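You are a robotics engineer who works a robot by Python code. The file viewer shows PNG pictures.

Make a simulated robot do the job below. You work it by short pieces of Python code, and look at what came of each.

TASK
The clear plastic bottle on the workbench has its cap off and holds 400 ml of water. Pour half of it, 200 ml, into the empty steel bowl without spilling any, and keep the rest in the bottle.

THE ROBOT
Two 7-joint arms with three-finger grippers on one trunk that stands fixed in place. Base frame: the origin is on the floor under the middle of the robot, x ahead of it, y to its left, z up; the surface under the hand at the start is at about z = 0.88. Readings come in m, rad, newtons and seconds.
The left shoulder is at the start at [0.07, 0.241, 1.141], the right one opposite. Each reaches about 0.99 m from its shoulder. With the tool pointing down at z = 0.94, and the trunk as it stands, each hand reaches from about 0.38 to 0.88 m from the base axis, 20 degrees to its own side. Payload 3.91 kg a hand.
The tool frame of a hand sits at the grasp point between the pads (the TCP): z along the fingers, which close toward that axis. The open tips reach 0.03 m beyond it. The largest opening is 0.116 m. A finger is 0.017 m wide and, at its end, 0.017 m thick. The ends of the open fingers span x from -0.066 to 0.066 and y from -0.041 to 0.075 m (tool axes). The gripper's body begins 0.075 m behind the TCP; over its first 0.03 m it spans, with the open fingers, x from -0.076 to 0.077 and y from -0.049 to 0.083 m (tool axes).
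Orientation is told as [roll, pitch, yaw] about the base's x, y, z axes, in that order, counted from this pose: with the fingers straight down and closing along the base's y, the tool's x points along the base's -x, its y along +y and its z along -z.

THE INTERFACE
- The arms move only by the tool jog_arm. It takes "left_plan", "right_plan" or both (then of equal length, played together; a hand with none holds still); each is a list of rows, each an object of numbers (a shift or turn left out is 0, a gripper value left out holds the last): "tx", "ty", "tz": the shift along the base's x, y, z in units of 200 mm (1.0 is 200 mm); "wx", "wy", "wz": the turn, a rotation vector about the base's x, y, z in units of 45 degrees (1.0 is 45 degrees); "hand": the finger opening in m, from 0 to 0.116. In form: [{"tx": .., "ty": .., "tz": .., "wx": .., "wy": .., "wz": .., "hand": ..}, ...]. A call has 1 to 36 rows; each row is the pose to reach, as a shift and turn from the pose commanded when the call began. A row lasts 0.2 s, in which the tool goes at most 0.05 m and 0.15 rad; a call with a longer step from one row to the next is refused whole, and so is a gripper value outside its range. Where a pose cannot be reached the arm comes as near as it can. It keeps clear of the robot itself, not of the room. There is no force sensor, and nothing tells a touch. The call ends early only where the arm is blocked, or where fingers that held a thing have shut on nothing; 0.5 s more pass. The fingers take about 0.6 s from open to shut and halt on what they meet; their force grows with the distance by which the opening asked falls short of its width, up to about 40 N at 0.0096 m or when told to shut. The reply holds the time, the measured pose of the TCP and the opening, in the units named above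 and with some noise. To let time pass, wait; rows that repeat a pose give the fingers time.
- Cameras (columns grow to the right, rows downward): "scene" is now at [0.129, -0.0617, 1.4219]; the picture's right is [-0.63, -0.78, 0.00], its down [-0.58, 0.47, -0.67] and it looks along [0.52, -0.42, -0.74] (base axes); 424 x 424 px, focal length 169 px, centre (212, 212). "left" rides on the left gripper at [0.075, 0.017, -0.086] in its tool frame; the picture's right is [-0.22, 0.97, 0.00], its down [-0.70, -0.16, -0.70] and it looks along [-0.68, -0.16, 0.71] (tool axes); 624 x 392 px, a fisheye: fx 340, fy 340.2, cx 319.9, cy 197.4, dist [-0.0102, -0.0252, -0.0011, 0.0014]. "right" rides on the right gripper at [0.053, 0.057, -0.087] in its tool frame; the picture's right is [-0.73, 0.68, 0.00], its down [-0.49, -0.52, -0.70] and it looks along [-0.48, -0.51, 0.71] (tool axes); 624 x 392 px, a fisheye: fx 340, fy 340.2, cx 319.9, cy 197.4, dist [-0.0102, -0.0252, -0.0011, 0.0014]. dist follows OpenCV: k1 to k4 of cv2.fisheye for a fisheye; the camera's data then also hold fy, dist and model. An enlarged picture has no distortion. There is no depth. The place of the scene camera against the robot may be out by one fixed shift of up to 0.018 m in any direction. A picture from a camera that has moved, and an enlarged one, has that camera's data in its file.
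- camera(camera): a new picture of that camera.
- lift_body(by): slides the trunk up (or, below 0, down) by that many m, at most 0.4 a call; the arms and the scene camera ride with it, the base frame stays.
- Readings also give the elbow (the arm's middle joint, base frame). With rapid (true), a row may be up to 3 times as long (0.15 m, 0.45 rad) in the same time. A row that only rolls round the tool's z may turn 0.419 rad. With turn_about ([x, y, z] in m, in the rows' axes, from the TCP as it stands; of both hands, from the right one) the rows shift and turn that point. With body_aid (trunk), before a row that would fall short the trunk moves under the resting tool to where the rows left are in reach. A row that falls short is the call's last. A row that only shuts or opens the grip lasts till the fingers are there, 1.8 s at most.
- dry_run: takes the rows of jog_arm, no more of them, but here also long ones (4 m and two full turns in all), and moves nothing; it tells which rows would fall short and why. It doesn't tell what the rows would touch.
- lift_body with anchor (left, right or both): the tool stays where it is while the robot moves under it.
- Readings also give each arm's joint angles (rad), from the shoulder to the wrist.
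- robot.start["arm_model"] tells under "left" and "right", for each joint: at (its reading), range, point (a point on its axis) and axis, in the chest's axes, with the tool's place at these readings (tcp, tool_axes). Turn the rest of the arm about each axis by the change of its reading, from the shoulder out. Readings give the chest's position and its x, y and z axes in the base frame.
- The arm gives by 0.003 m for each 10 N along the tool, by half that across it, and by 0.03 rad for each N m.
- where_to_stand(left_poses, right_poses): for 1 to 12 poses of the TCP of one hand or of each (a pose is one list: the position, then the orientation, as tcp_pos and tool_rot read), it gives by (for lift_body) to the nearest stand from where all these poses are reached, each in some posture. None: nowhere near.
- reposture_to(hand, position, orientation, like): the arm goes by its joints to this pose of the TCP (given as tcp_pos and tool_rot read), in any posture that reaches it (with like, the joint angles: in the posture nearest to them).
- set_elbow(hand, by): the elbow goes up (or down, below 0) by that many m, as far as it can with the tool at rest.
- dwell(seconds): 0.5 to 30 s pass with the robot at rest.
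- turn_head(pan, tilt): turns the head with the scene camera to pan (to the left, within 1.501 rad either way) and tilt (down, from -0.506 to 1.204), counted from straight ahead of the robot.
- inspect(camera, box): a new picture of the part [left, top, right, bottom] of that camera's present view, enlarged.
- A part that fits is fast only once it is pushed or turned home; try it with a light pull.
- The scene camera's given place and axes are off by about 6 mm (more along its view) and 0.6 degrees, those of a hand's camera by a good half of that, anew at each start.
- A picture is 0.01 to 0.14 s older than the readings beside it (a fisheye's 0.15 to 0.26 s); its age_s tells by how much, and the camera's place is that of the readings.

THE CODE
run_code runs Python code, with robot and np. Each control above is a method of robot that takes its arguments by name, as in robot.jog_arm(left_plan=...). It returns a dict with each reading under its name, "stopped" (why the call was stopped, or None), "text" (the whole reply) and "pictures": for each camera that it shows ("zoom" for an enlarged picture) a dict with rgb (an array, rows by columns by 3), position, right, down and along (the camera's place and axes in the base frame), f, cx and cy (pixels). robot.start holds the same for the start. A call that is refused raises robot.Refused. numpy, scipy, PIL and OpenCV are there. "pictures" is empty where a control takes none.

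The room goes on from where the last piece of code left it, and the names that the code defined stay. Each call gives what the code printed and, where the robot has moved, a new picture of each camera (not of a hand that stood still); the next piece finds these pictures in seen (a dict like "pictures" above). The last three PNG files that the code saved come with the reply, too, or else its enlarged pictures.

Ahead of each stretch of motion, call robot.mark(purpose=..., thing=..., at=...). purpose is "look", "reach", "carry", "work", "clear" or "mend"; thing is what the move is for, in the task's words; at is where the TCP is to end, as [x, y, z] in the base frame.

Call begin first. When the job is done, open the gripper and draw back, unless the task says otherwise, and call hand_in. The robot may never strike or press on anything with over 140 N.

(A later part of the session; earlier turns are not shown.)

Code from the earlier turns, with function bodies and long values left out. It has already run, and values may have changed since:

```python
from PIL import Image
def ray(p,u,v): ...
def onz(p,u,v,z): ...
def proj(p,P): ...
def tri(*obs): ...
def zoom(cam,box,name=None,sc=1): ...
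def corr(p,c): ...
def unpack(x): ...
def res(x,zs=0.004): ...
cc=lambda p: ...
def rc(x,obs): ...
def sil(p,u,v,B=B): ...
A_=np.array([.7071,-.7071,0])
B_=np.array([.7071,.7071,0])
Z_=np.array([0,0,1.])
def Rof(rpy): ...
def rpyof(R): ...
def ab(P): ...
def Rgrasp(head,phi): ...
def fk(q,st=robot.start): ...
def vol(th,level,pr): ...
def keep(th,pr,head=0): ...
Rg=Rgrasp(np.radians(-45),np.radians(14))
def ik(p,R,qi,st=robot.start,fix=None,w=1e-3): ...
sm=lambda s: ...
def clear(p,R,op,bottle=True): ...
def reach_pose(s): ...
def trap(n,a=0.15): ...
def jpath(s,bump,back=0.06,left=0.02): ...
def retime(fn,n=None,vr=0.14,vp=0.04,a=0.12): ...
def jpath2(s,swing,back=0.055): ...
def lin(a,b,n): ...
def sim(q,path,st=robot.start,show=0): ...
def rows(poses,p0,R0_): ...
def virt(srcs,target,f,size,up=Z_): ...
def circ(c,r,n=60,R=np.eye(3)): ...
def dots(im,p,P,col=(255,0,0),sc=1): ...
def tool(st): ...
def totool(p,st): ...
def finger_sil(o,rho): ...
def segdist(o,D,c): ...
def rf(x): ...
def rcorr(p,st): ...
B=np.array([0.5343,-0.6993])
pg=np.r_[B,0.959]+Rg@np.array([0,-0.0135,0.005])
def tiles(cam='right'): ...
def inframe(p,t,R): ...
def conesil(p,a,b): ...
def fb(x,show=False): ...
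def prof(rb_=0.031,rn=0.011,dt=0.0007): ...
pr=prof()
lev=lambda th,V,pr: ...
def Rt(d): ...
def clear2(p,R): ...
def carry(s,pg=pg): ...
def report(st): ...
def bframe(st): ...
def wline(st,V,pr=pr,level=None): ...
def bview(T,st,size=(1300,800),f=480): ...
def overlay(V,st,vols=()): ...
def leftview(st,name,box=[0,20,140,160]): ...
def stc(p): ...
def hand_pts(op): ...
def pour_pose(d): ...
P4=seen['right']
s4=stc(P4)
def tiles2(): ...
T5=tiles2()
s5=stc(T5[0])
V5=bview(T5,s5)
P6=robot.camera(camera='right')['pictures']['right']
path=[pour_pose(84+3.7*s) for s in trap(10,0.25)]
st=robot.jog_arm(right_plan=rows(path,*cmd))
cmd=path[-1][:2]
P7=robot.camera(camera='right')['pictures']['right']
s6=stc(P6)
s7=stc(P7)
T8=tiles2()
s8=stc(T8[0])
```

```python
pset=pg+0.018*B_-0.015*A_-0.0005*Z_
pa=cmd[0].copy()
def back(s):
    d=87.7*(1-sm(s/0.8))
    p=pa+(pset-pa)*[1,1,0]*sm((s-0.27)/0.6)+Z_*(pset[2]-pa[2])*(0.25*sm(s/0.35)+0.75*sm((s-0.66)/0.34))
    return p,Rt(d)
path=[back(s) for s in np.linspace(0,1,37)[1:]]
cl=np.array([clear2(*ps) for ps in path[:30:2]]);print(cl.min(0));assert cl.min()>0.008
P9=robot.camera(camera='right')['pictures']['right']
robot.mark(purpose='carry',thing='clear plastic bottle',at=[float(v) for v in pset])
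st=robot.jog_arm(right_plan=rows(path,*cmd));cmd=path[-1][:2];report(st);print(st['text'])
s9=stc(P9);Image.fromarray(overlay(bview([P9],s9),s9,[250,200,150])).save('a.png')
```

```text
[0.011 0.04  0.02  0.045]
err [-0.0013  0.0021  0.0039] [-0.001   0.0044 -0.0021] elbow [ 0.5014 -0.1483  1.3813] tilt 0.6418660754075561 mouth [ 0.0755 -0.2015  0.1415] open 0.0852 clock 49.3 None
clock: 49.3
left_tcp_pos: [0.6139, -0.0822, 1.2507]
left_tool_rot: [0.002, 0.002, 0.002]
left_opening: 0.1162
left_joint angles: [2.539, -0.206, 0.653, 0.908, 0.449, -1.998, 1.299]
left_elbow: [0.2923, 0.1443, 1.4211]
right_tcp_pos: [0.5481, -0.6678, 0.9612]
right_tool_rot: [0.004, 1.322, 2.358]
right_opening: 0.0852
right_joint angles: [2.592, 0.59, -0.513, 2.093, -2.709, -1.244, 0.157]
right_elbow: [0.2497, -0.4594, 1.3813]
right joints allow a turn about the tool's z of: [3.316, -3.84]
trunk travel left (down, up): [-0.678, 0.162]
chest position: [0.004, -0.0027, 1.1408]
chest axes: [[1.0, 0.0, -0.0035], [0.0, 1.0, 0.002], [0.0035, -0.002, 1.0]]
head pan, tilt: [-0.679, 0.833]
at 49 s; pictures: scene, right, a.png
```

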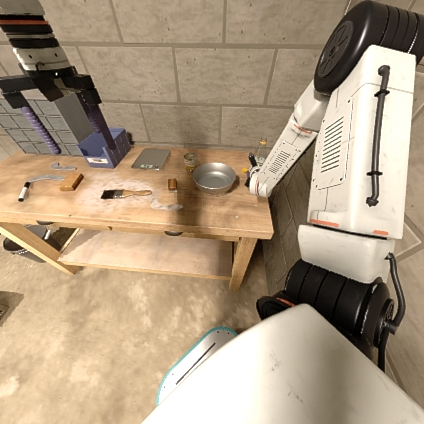

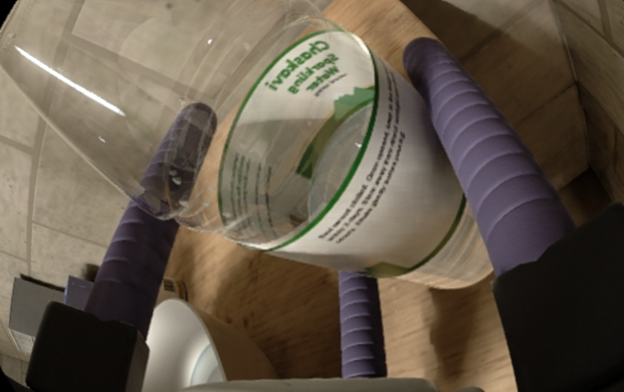

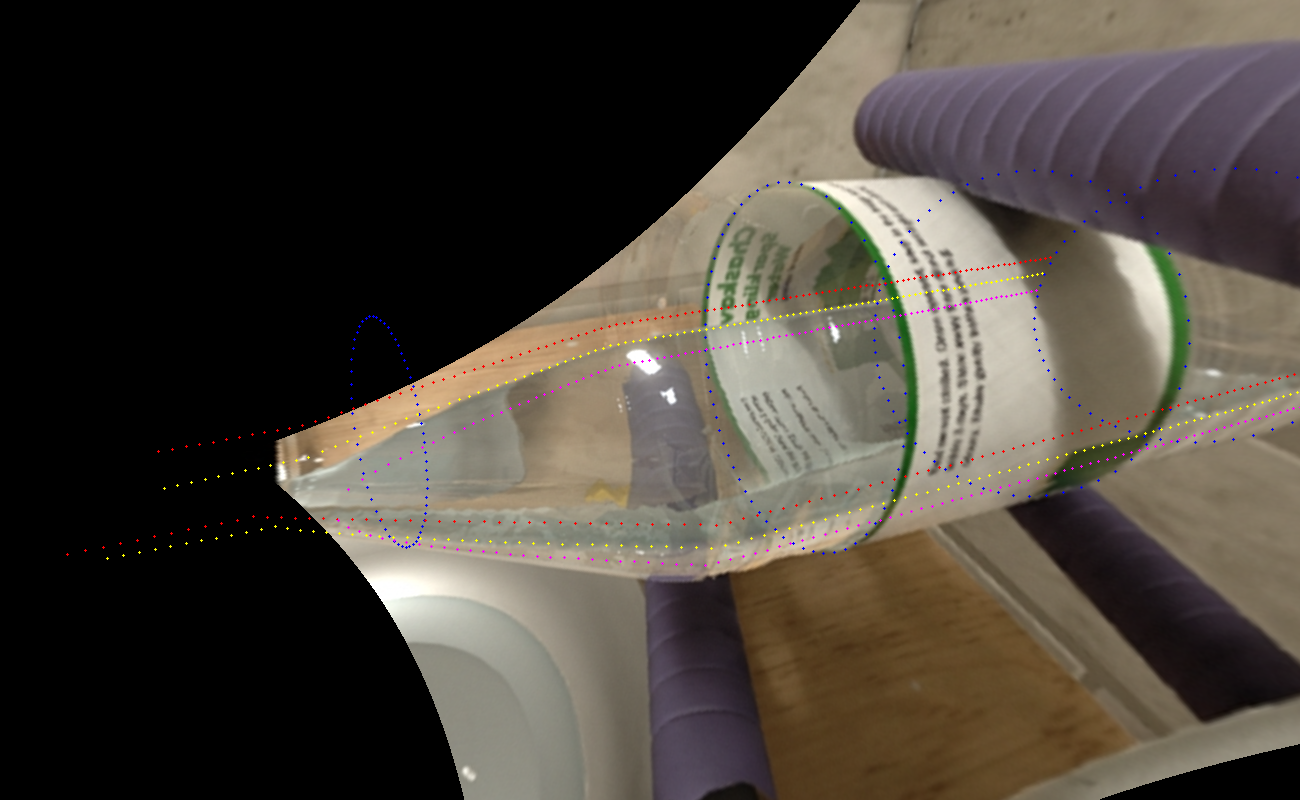

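```python
T10=tiles2()+[zoom('right',[285,80,405,215])];s10=stc(T10[0]);b,Rb=bframe(s10);print(b,ab(Rb[:,2]),s10)
V10=virt(T10,b+0.097*Rb[:,2],1300,(1100,800));Vc=rcorr(V10,s10);im=V10['rgb'].copy()
dots(im,Vc,circ(b+0.1108*Rb[:,2],0.0325,100,R=Rb),(0,0,255))
for v,c in zip((220,200,180),[(255,0,0),(255,255,0),(255,0,255)]):
    h=lev(0,v,pr);print(v,h);dots(im,Vc,circ(b+h*Rb[:,2],0.0313,100),c)
Image.fromarray(im).save('a.png')
sw2=zoom('scene',[175,130,285,240],'b.png',2)
l10=zoom('left',[0,30,130,160],'c.png',1.5)
```

```text
[ 0.5379 -0.675   0.8781] [0.0028 0.0049 1.    ] {'right_tcp_pos': array([ 0.5493, -0.6697,  0.9603]), 'right_tool_rot': array([0.0056, 1.3234, 2.362 ])}
220 0.07983761575074809
200 0.07320450011135526
180 0.06657138427683951
at 49 s; pictures: a.png, b.png, c.png
```

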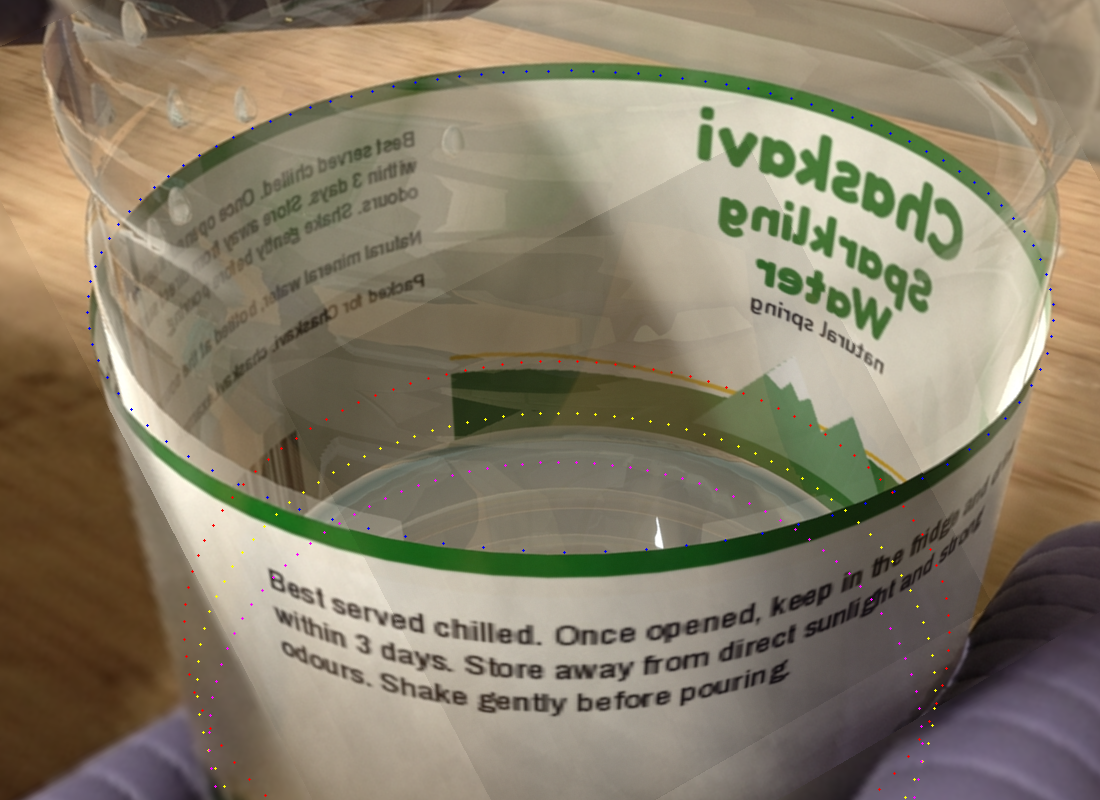

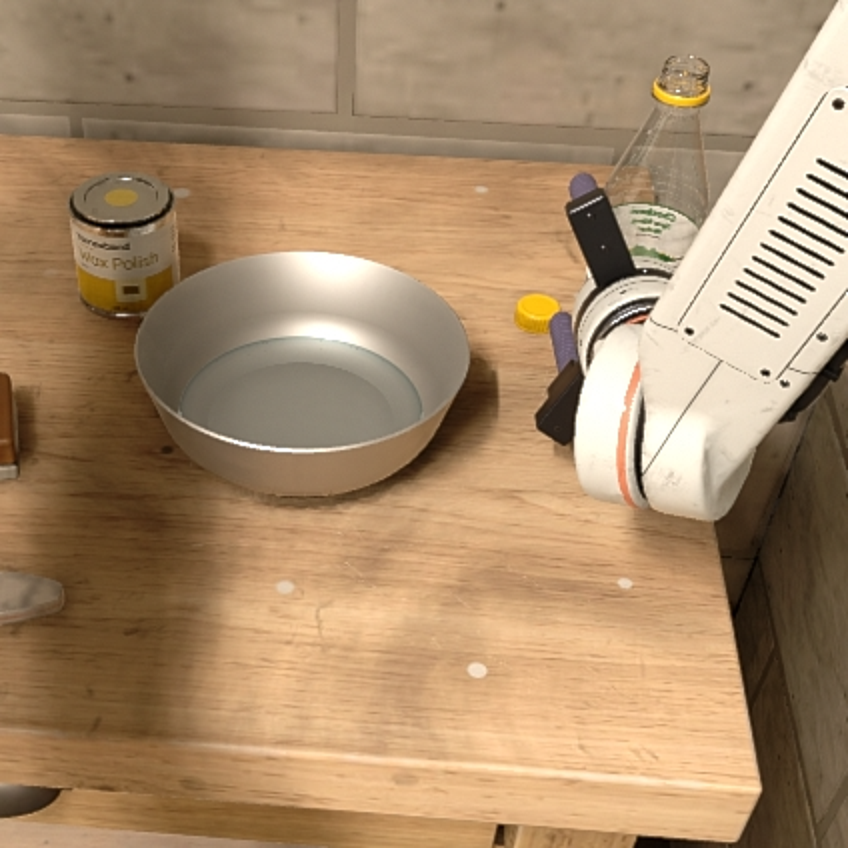

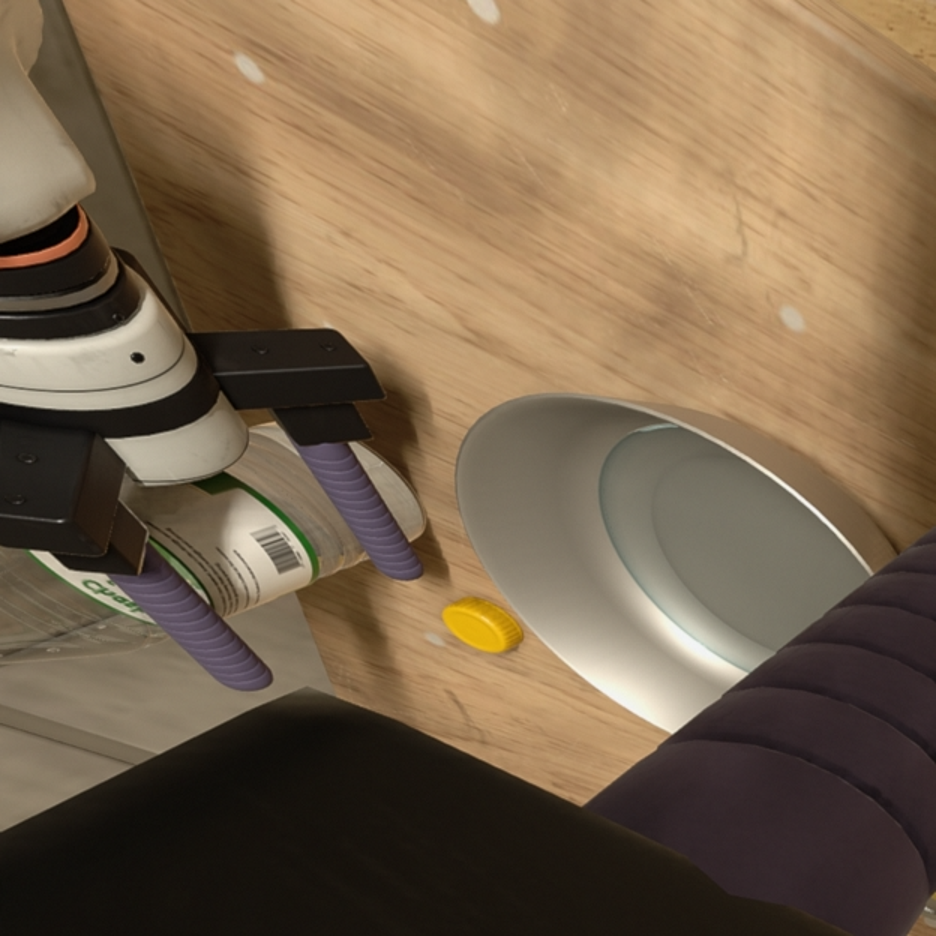

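```python
def away(s): return pset-0.135*A_*s+0.05*Z_*s,Rgrasp(np.radians(-45),np.radians(14+22*sm((s-0.4)/0.6))),0.116
path=[(pset,Rg,0.092),(pset,Rg,0.116)]+[away(s) for s in trap(10,0.35)]
Bold=B.copy();B=b[:2].copy()
cl=[clear(p,R,0.116) for p,R,_ in path[1:]];print({k:float(min(c[k] for c in cl)) for k in cl[0]},cl[-1])
d=robot.dry_run(right_plan=rows(path,*cmd))['text'];print(d)
assert d.startswith('every') and min(c['bottle'] for c in cl)>0.003
robot.mark(purpose='clear',thing='clear plastic bottle',at=[float(v) for v in path[-1][0]])
st=robot.jog_arm(right_plan=rows(path,*cmd));cmd=path[-1][:2];print(st['text'],ab(st['right_elbow']))
sw3=zoom('scene',[175,130,285,240],'b.png',2)
l11=zoom('left',[0,30,130,160],'c.png',1.5)
```

```text
{'wall': 0.174, 'table': 0.01, 'bottle': 0.005, 'bowl': 0.042} {'wall': np.float64(0.174), 'table': np.float64(0.061), 'bottle': np.float64(0.051), 'bowl': np.float64(0.067)}
every row is in reach
clock: 53.0
left_tcp_pos: [0.6141, -0.0825, 1.2504]
left_tool_rot: [0.002, 0.002, 0.002]
left_opening: 0.1162
left_joint angles: [2.538, -0.208, 0.651, 0.902, 0.45, -2.002, 1.3]
left_elbow: [0.2937, 0.1478, 1.4189]
right_tcp_pos: [0.4532, -0.5729, 1.0086]
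right_tool_rot: [0.005, 0.944, 2.363]
right_opening: 0.1161
right_joint angles: [2.96, 0.234, -0.646, 2.445, -2.731, -0.641, -0.045]
right_elbow: [0.1594, -0.3428, 1.4863]
right joints allow a turn about the tool's z of: [2.967, -3.142]
trunk travel left (down, up): [-0.678, 0.162]
chest position: [0.0037, -0.0023, 1.1406]
chest axes: [[1.0, 0.0, -0.0033], [0.0, 1.0, 0.0017], [0.0033, -0.0017, 1.0]]
head pan, tilt: [-0.679, 0.833] [ 0.3551 -0.1297  1.4863]
at 53 s; pictures: scene, right, b.png, c.png
```

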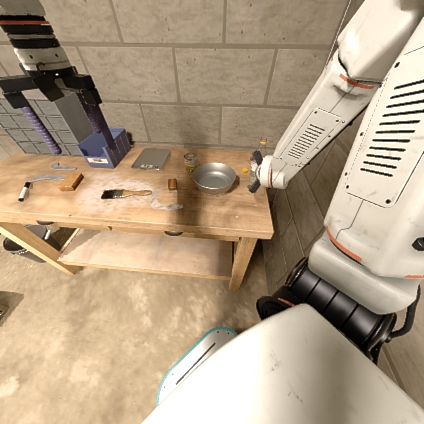

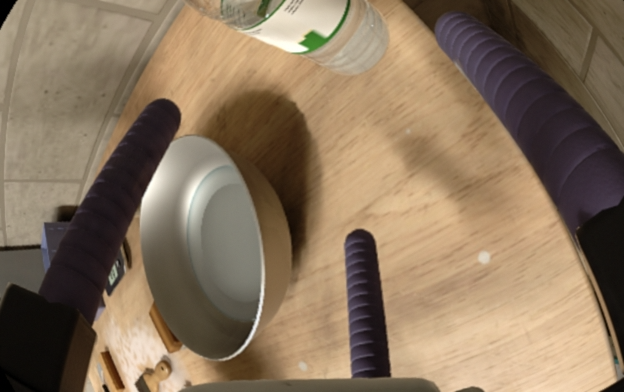

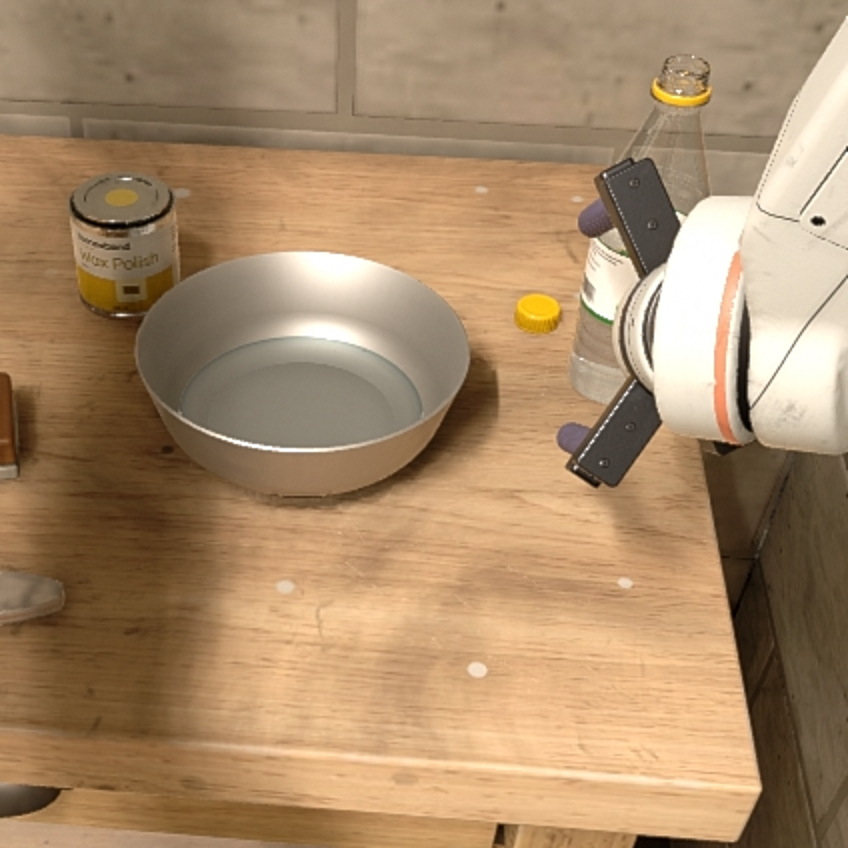

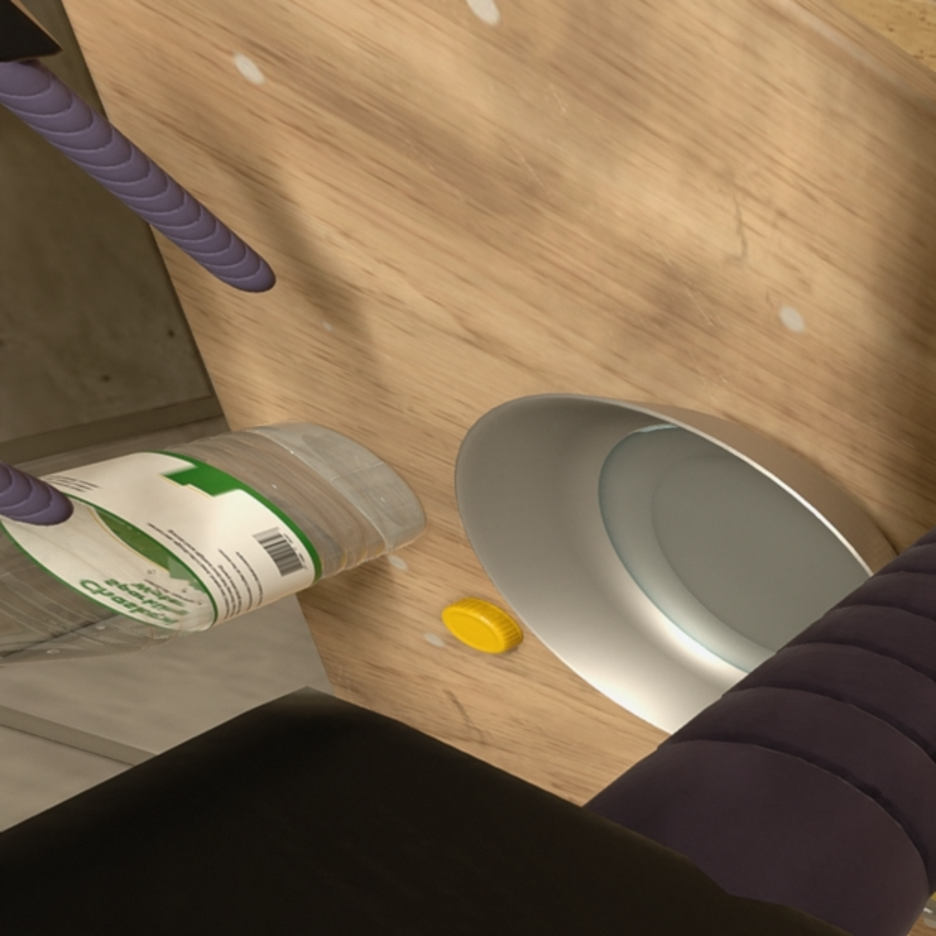

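Request:
hand_in()

```text
Handed in.
```

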